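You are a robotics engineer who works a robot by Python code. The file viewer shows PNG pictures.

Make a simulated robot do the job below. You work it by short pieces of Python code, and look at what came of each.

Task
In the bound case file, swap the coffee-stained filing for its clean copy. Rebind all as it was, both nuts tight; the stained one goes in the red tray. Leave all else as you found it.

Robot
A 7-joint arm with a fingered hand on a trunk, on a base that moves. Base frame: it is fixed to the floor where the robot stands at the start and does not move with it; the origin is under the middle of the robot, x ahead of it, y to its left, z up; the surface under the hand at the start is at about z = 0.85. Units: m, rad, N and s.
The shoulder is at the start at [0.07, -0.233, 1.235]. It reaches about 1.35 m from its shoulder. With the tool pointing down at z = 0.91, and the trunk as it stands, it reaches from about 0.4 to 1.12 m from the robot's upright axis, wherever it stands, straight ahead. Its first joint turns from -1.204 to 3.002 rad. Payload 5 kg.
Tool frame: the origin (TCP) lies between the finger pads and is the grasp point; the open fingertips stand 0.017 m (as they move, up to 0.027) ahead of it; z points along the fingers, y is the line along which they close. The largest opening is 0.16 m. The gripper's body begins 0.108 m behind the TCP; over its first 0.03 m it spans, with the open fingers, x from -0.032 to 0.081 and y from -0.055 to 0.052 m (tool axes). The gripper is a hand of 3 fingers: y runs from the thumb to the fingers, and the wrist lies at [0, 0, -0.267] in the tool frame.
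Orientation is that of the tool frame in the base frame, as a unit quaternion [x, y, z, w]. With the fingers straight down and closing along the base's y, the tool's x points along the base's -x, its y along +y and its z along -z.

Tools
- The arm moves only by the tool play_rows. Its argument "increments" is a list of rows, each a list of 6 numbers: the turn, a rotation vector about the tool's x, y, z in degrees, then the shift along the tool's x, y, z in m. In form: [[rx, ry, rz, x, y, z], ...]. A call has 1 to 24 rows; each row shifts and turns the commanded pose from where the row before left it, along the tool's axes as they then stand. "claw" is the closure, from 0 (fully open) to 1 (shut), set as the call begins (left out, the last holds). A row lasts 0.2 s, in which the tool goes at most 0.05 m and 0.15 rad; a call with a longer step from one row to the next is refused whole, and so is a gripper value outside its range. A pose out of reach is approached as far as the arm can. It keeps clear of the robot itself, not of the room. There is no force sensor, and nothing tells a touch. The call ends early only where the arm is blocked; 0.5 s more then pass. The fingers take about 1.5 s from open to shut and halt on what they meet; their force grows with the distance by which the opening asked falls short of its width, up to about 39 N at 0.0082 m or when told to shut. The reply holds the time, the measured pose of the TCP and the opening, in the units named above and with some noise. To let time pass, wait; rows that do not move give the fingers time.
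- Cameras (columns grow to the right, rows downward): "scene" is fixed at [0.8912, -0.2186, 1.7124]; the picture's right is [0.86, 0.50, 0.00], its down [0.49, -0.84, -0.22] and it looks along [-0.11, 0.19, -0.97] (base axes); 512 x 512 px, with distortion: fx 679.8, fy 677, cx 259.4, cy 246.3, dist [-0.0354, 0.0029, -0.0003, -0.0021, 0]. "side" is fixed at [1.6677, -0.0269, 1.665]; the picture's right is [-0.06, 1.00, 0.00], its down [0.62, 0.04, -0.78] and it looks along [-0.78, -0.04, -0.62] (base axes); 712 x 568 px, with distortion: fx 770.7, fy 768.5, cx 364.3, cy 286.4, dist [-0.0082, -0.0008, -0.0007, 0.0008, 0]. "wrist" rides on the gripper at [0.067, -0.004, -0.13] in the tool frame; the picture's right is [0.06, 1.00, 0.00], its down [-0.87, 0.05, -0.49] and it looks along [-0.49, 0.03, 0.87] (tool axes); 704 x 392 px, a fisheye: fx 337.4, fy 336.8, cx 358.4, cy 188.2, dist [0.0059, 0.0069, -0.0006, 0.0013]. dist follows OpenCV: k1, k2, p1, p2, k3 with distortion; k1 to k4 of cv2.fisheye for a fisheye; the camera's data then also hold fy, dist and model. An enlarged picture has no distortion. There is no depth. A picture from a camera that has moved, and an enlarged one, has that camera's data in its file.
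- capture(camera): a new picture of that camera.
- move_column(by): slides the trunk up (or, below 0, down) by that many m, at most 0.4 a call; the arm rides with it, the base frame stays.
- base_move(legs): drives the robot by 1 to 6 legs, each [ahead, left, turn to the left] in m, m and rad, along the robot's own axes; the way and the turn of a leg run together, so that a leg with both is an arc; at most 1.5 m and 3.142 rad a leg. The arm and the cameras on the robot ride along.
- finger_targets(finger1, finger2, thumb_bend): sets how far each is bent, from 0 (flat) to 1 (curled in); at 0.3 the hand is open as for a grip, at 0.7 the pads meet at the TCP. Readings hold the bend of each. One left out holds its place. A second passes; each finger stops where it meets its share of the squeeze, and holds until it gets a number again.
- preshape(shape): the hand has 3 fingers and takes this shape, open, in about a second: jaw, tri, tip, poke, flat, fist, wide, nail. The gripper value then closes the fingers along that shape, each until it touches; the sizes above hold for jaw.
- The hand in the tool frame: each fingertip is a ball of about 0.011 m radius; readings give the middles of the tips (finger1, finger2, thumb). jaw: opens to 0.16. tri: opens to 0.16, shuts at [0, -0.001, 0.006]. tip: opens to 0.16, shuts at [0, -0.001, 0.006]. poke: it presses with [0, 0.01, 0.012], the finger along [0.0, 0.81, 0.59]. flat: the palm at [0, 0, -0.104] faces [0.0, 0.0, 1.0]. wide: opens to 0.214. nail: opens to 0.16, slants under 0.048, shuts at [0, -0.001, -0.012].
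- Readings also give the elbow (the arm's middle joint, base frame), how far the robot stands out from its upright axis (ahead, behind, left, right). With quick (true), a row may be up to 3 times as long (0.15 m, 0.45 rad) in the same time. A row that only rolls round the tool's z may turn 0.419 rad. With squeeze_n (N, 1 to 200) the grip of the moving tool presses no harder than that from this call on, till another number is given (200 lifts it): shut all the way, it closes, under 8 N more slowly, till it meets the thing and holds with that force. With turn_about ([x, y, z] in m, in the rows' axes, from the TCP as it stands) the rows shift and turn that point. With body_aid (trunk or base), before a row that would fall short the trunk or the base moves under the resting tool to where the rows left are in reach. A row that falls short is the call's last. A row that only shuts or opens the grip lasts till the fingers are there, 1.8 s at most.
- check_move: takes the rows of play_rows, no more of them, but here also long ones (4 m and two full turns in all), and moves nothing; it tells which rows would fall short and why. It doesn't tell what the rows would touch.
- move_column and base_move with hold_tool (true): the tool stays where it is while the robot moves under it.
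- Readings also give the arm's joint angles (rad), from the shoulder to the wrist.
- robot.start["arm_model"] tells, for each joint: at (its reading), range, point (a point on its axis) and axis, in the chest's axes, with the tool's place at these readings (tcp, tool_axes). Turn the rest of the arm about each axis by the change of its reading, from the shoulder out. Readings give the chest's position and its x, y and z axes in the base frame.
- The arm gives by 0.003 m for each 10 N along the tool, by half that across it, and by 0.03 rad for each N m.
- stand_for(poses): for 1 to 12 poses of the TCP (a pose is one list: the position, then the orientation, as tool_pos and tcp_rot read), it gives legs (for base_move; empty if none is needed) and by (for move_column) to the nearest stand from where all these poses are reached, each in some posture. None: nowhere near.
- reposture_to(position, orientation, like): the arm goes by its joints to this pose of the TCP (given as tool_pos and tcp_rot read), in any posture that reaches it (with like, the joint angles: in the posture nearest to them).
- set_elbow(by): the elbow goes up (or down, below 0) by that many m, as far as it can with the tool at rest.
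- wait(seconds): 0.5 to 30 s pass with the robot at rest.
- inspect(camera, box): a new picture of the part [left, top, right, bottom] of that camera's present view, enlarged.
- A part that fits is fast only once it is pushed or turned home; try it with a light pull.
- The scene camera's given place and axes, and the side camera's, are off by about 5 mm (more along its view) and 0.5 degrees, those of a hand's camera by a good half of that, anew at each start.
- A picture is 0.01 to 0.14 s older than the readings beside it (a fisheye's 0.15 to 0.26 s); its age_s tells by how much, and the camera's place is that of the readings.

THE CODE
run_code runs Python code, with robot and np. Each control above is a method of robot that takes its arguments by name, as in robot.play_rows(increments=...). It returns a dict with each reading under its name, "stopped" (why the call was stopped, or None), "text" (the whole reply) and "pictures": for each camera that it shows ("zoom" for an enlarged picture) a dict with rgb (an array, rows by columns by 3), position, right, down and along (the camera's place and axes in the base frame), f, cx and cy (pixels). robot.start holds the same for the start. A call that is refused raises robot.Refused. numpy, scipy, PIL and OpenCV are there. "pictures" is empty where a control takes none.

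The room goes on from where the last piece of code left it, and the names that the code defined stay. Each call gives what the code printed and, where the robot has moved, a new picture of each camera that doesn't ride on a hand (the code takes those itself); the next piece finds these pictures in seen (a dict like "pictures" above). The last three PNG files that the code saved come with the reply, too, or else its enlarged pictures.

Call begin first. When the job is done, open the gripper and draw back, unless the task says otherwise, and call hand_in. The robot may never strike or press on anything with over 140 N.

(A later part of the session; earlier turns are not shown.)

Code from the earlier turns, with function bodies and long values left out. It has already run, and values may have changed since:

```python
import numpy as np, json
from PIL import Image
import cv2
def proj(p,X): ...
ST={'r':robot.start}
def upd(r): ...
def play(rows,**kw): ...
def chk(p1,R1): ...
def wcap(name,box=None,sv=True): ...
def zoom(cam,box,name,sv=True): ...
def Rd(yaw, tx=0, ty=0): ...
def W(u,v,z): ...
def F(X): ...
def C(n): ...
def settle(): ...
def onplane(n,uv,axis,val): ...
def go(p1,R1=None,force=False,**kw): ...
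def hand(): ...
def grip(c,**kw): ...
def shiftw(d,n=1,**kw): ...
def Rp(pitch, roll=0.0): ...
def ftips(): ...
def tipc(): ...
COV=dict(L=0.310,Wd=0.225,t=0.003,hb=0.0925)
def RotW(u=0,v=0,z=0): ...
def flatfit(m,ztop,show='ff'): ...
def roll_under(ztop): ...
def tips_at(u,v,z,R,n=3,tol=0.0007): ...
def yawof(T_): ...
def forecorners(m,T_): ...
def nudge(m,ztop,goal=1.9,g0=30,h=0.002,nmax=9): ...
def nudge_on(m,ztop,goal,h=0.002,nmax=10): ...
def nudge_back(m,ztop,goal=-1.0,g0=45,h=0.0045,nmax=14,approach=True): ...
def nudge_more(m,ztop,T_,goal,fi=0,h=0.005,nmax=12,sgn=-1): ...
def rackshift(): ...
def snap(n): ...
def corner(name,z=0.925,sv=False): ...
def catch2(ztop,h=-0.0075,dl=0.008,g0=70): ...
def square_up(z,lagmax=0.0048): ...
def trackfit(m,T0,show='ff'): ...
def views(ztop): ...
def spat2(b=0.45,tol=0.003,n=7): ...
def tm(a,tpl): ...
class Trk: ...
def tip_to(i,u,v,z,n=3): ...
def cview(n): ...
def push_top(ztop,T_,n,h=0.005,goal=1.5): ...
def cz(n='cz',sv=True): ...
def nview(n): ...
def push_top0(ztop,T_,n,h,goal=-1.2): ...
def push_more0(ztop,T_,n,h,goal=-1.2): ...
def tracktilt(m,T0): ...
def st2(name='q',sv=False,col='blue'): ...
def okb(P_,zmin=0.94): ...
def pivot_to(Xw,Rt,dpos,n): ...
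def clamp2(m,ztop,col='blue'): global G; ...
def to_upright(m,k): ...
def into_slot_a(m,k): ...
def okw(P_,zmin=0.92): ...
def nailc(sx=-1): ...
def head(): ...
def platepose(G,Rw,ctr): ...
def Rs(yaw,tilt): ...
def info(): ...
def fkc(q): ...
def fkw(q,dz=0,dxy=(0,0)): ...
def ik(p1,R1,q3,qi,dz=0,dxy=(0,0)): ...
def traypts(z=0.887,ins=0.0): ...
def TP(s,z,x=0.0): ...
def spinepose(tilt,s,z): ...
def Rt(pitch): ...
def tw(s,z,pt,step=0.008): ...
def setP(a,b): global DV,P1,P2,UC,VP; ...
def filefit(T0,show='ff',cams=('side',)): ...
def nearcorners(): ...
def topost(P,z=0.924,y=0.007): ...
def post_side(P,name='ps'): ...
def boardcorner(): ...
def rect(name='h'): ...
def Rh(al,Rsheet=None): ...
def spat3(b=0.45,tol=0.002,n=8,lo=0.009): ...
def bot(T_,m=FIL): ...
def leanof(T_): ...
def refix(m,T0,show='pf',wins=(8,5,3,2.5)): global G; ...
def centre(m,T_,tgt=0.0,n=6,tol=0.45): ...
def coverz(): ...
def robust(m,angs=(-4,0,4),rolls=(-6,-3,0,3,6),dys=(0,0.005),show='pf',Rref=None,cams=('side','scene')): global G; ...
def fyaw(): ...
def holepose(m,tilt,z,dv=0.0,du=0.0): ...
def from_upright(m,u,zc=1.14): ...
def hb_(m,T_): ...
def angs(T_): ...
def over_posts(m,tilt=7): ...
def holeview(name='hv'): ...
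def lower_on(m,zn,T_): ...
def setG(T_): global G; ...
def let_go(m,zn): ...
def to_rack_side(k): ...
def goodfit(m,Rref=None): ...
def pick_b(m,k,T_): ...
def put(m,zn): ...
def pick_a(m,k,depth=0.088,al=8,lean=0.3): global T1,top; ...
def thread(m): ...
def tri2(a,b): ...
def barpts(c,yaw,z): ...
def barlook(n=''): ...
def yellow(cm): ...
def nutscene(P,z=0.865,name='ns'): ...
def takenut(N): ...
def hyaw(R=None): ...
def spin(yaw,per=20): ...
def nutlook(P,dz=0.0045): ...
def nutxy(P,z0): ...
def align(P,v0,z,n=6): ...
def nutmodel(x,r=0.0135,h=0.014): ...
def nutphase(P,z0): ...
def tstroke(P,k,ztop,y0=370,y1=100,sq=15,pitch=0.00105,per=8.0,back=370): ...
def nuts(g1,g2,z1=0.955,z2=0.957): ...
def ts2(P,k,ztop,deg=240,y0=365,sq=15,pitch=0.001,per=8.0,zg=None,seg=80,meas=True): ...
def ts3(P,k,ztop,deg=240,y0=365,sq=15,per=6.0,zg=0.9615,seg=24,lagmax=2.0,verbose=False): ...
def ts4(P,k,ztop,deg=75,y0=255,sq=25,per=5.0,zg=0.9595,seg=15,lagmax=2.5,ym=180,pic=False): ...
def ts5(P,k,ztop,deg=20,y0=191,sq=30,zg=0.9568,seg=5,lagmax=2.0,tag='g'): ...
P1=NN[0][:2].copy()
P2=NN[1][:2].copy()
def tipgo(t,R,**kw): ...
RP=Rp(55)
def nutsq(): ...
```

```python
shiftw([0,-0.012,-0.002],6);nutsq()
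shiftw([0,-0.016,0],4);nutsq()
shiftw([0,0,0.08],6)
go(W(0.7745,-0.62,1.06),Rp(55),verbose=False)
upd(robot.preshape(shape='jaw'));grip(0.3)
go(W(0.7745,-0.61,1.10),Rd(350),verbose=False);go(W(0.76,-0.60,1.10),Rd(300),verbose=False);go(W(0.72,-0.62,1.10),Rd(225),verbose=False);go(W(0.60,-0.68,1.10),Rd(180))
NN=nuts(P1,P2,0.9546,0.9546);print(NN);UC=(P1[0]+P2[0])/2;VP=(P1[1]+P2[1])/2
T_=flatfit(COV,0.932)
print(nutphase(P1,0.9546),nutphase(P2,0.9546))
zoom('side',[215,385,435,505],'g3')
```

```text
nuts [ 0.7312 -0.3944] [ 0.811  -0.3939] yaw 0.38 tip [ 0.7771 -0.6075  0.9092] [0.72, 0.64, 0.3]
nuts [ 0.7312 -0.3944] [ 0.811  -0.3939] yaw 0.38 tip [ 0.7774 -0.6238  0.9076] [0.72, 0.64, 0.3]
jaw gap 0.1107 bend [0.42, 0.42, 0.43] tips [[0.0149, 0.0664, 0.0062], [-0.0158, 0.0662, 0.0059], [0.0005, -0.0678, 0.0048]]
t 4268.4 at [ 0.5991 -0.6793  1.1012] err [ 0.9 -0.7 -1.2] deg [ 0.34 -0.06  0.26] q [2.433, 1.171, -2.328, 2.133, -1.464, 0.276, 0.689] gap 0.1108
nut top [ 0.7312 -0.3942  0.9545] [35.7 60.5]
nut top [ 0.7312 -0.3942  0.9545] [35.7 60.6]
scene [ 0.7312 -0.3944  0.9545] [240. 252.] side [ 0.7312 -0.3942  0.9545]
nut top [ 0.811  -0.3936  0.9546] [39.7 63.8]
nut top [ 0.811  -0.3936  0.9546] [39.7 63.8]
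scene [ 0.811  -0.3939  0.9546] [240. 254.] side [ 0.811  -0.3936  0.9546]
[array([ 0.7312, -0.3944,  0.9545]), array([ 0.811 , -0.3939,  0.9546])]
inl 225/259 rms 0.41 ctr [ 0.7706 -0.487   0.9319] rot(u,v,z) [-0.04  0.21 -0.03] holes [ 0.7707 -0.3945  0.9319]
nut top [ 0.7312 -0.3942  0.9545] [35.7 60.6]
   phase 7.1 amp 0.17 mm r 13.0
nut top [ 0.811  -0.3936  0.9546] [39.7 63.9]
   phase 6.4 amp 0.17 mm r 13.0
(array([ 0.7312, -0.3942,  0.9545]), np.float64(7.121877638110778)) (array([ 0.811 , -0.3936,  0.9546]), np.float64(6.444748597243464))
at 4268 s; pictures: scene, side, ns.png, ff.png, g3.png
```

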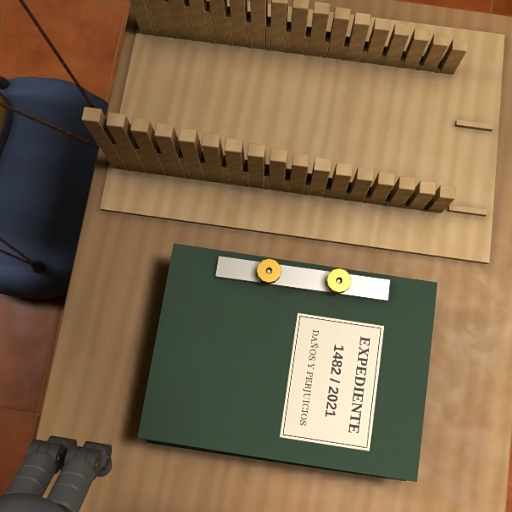

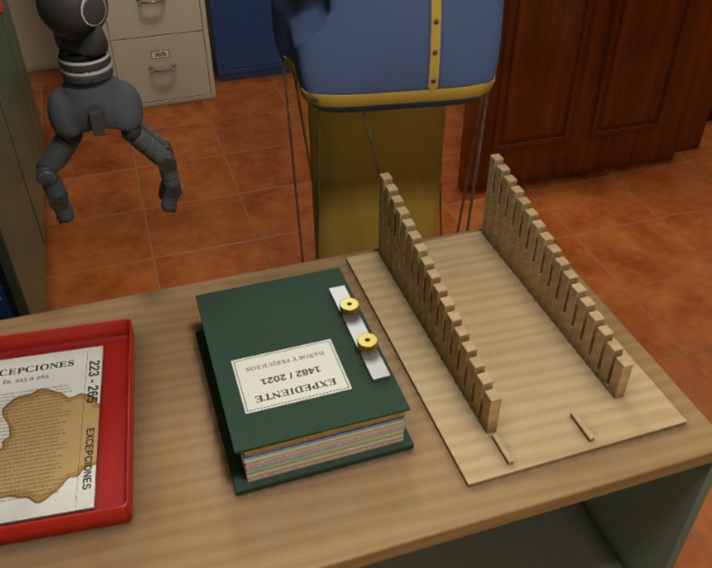

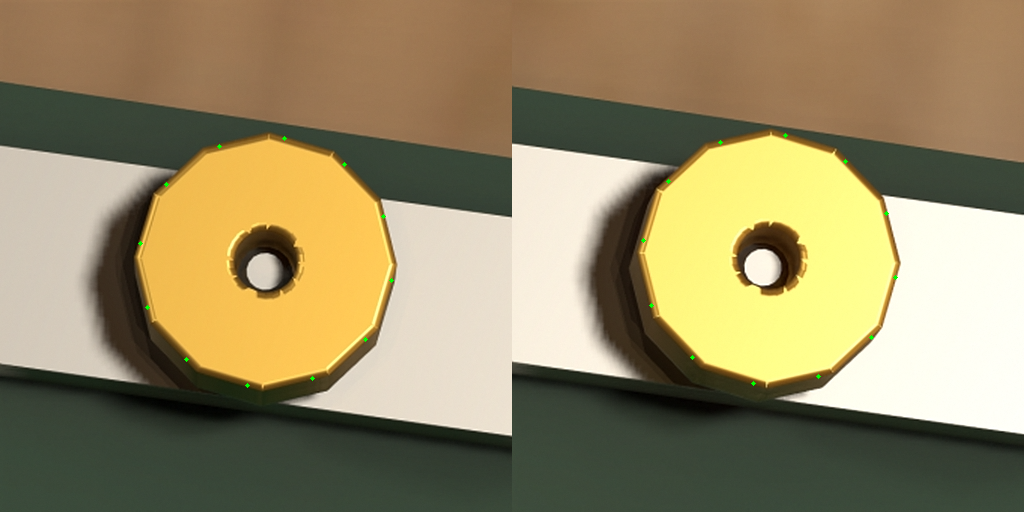

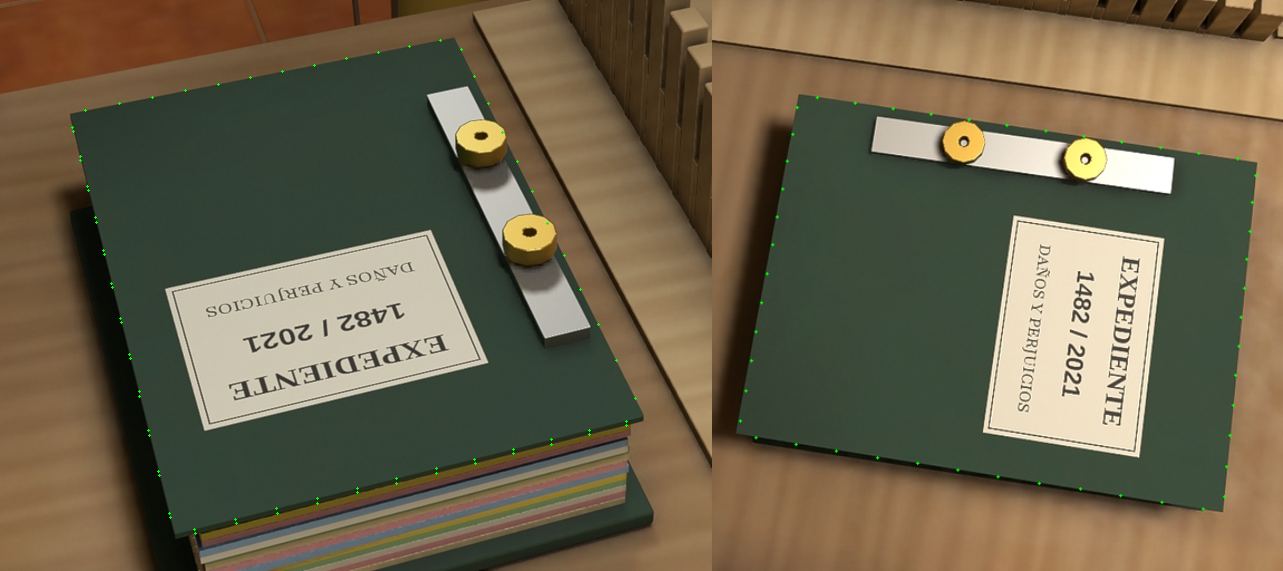

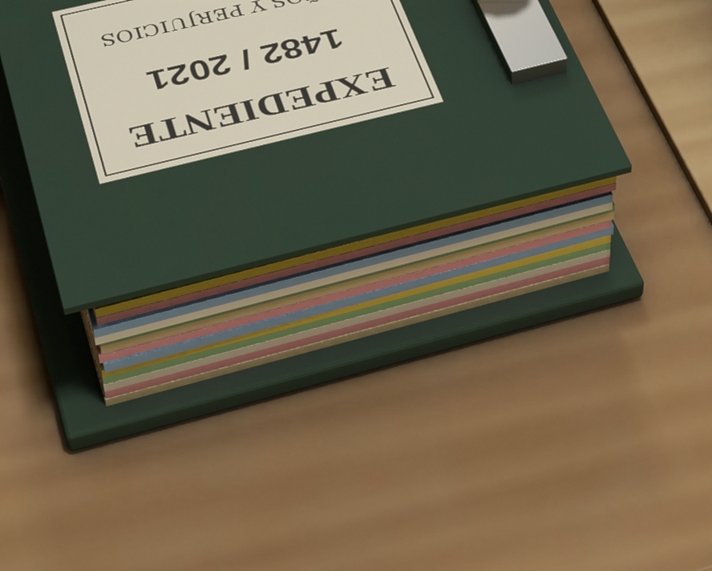

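```python
zoom('side',[228,440,298,496],'k1')
zoom('side',[355,398,425,454],'k2')
a=Image.fromarray(np.asarray(C('dfile')['rgb']));a.save('k0.png')
```

```text
at 4268 s; pictures: k1.png, k2.png, k0.png
```

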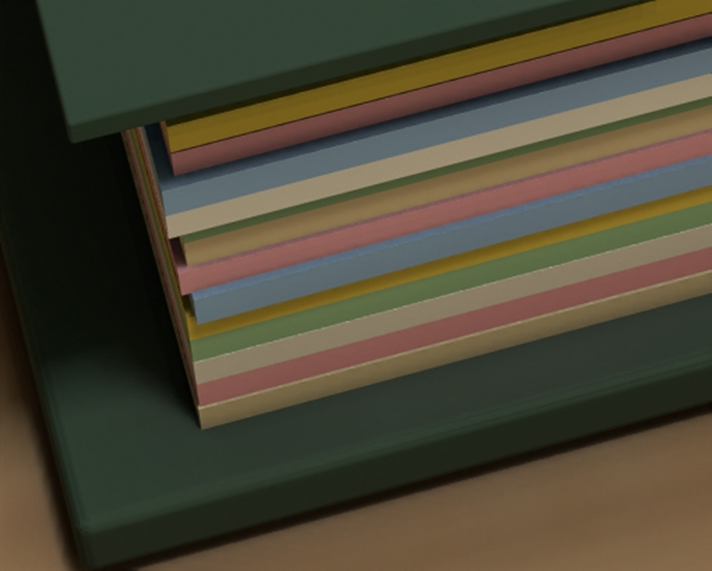

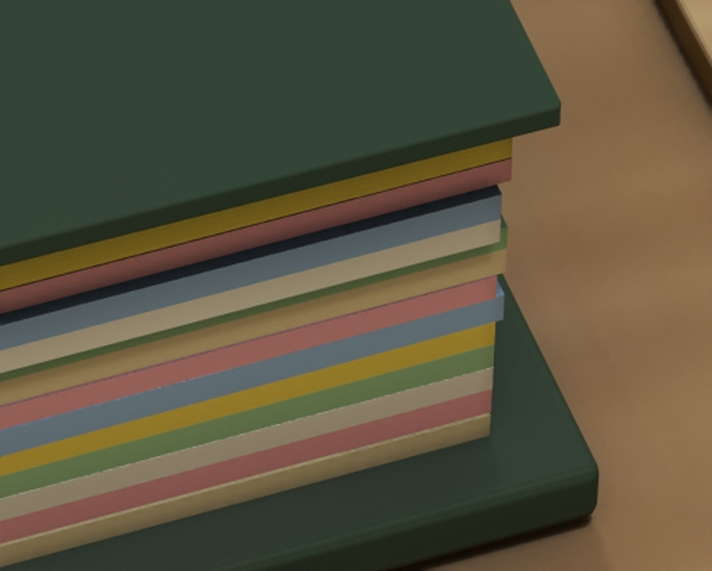

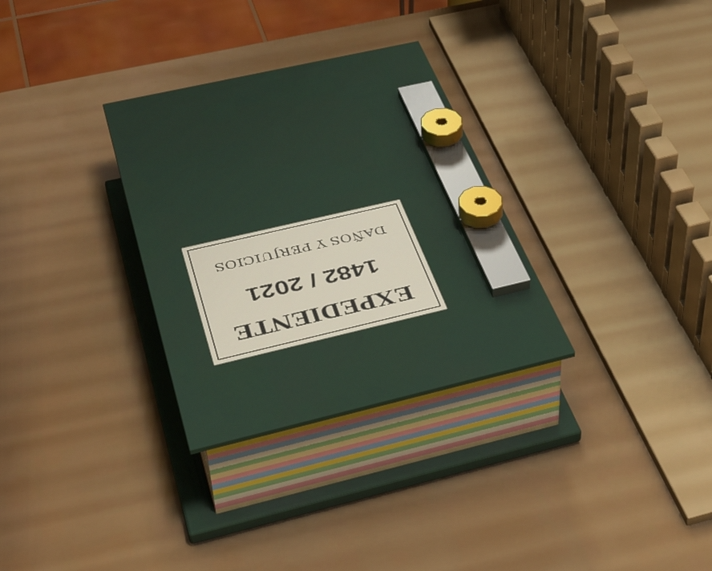

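```python
grip(0.0)
go(W(0.62,-0.78,1.16),Rd(180))
upd(robot.wait(seconds=3))
wcap('t2',None,True)
go(W(0.54,-0.68,1.18),Rd(180))
upd(robot.wait(seconds=2))
print(nutphase(P1,0.9546),nutphase(P2,0.9546))
zoom('side',[0,300,460,568],'g3')
```

```text
jaw gap 0.16 bend [0.3, 0.3, 0.3] tips [[0.0152, 0.091, 0.0079], [-0.0152, 0.0906, 0.0054], [0.0002, -0.0921, 0.005]]
Traceback (most recent call last):
  File "code297", line 2, in <module>
    go(W(0.62,-0.78,1.16),Rd(180))
    ~~^^^^^^^^^^^^^^^^^^^^^^^^^^^^
  File "code19", line 7, in go
    if not t.startswith('every'):raise RuntimeError('not in reach: '+t)
                                 ^^^^^^^^^^^^^^^^^^^^^^^^^^^^^^^^^^^^^^
RuntimeError: not in reach: would fall short: row 1 (row 1: joint 3, 5 at its end (1 is at the shoulder); short by 0.009 m and 0.0 rad; another posture of the arm reaches the last pose; with body_aid the robot looks for a place from which the rows are in reach)
fingertips at the last pose, as now bent (base frame): [[0.819, -0.418, 1.153], [0.846, -0.407, 1.154], [0.9, -0.582, 1.155]]
at 4270 s; pictures: scene, side
```

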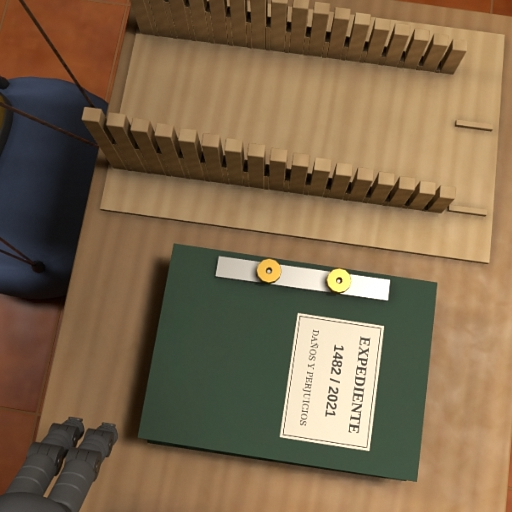

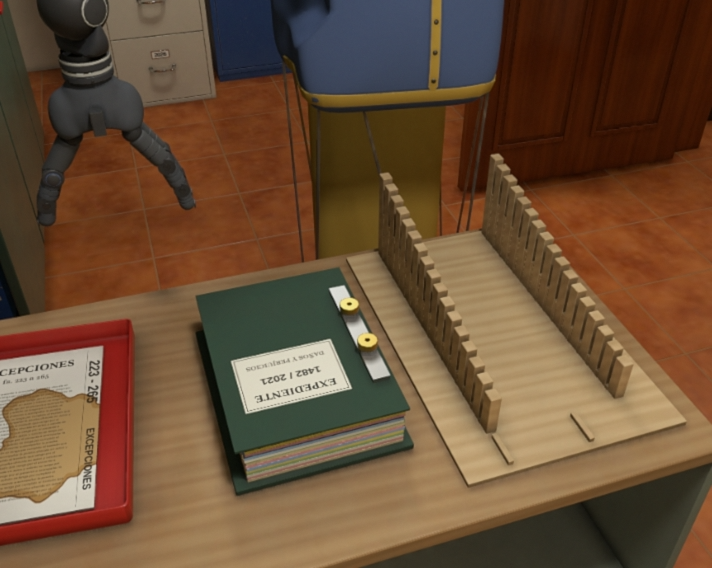

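```python
upd(robot.wait(seconds=4))
print(nutphase(P1,0.9546),nutphase(P2,0.9546));info()
wcap('t2',None,True)
zoom('side',[0,250,460,568],'g3')
```

```text
nut top [ 0.7312 -0.3942  0.9545] [35.7 60.7]
   phase 7.1 amp 0.17 mm r 13.0
nut top [ 0.811  -0.3936  0.9546] [39.7 63.9]
   phase 6.5 amp 0.17 mm r 13.0
(array([ 0.7312, -0.3942,  0.9545]), np.float64(7.102137594308285)) (array([ 0.811 , -0.3936,  0.9546]), np.float64(6.489876785205907))
tool [ 0.5986 -0.6777  1.1013] q [2.431, 1.169, -2.33, 2.133, -1.466, 0.276, 0.688] elbow [ 0.2221 -0.8781  1.4967] gap 0.16
at 4274 s; pictures: scene, side, t2.png, g3.png
```

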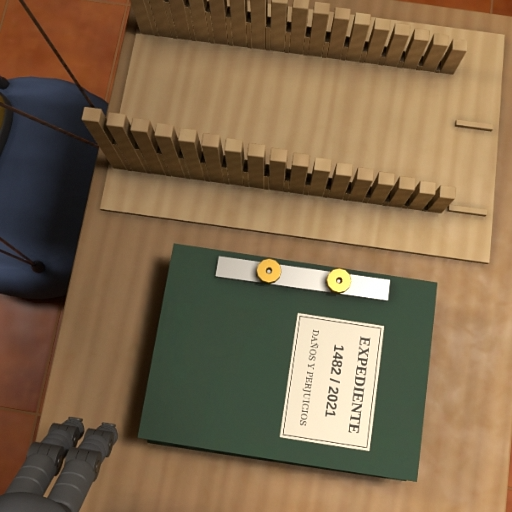

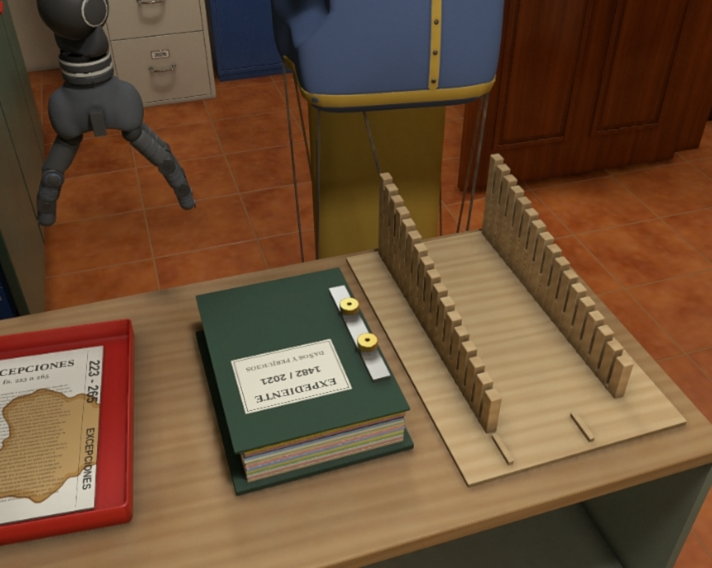

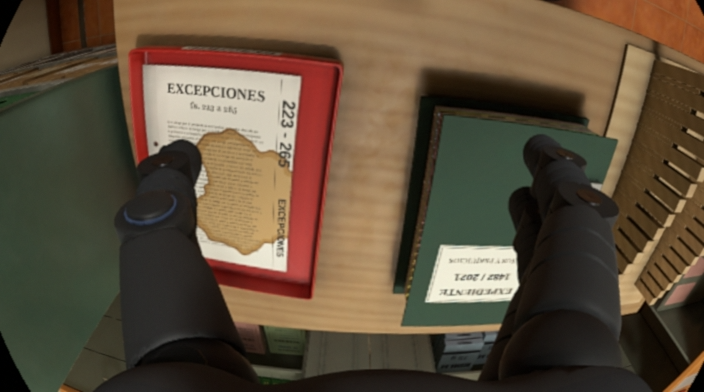

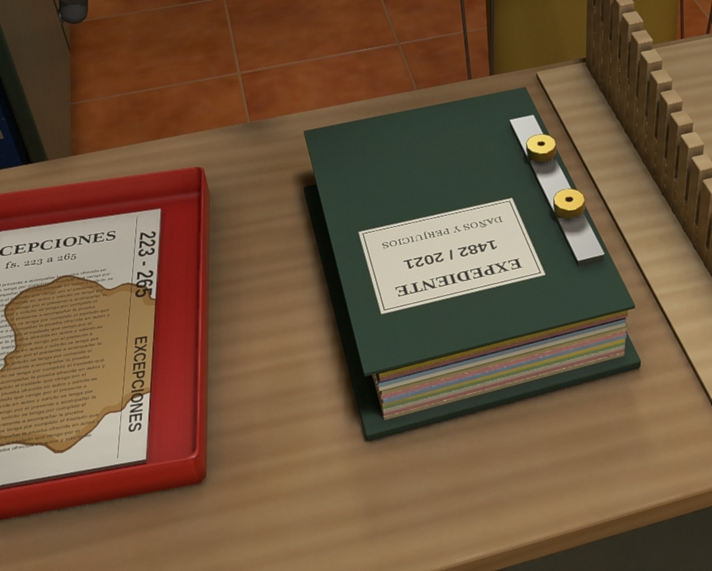

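Request:
hand_in()

```text
Handed in.
```

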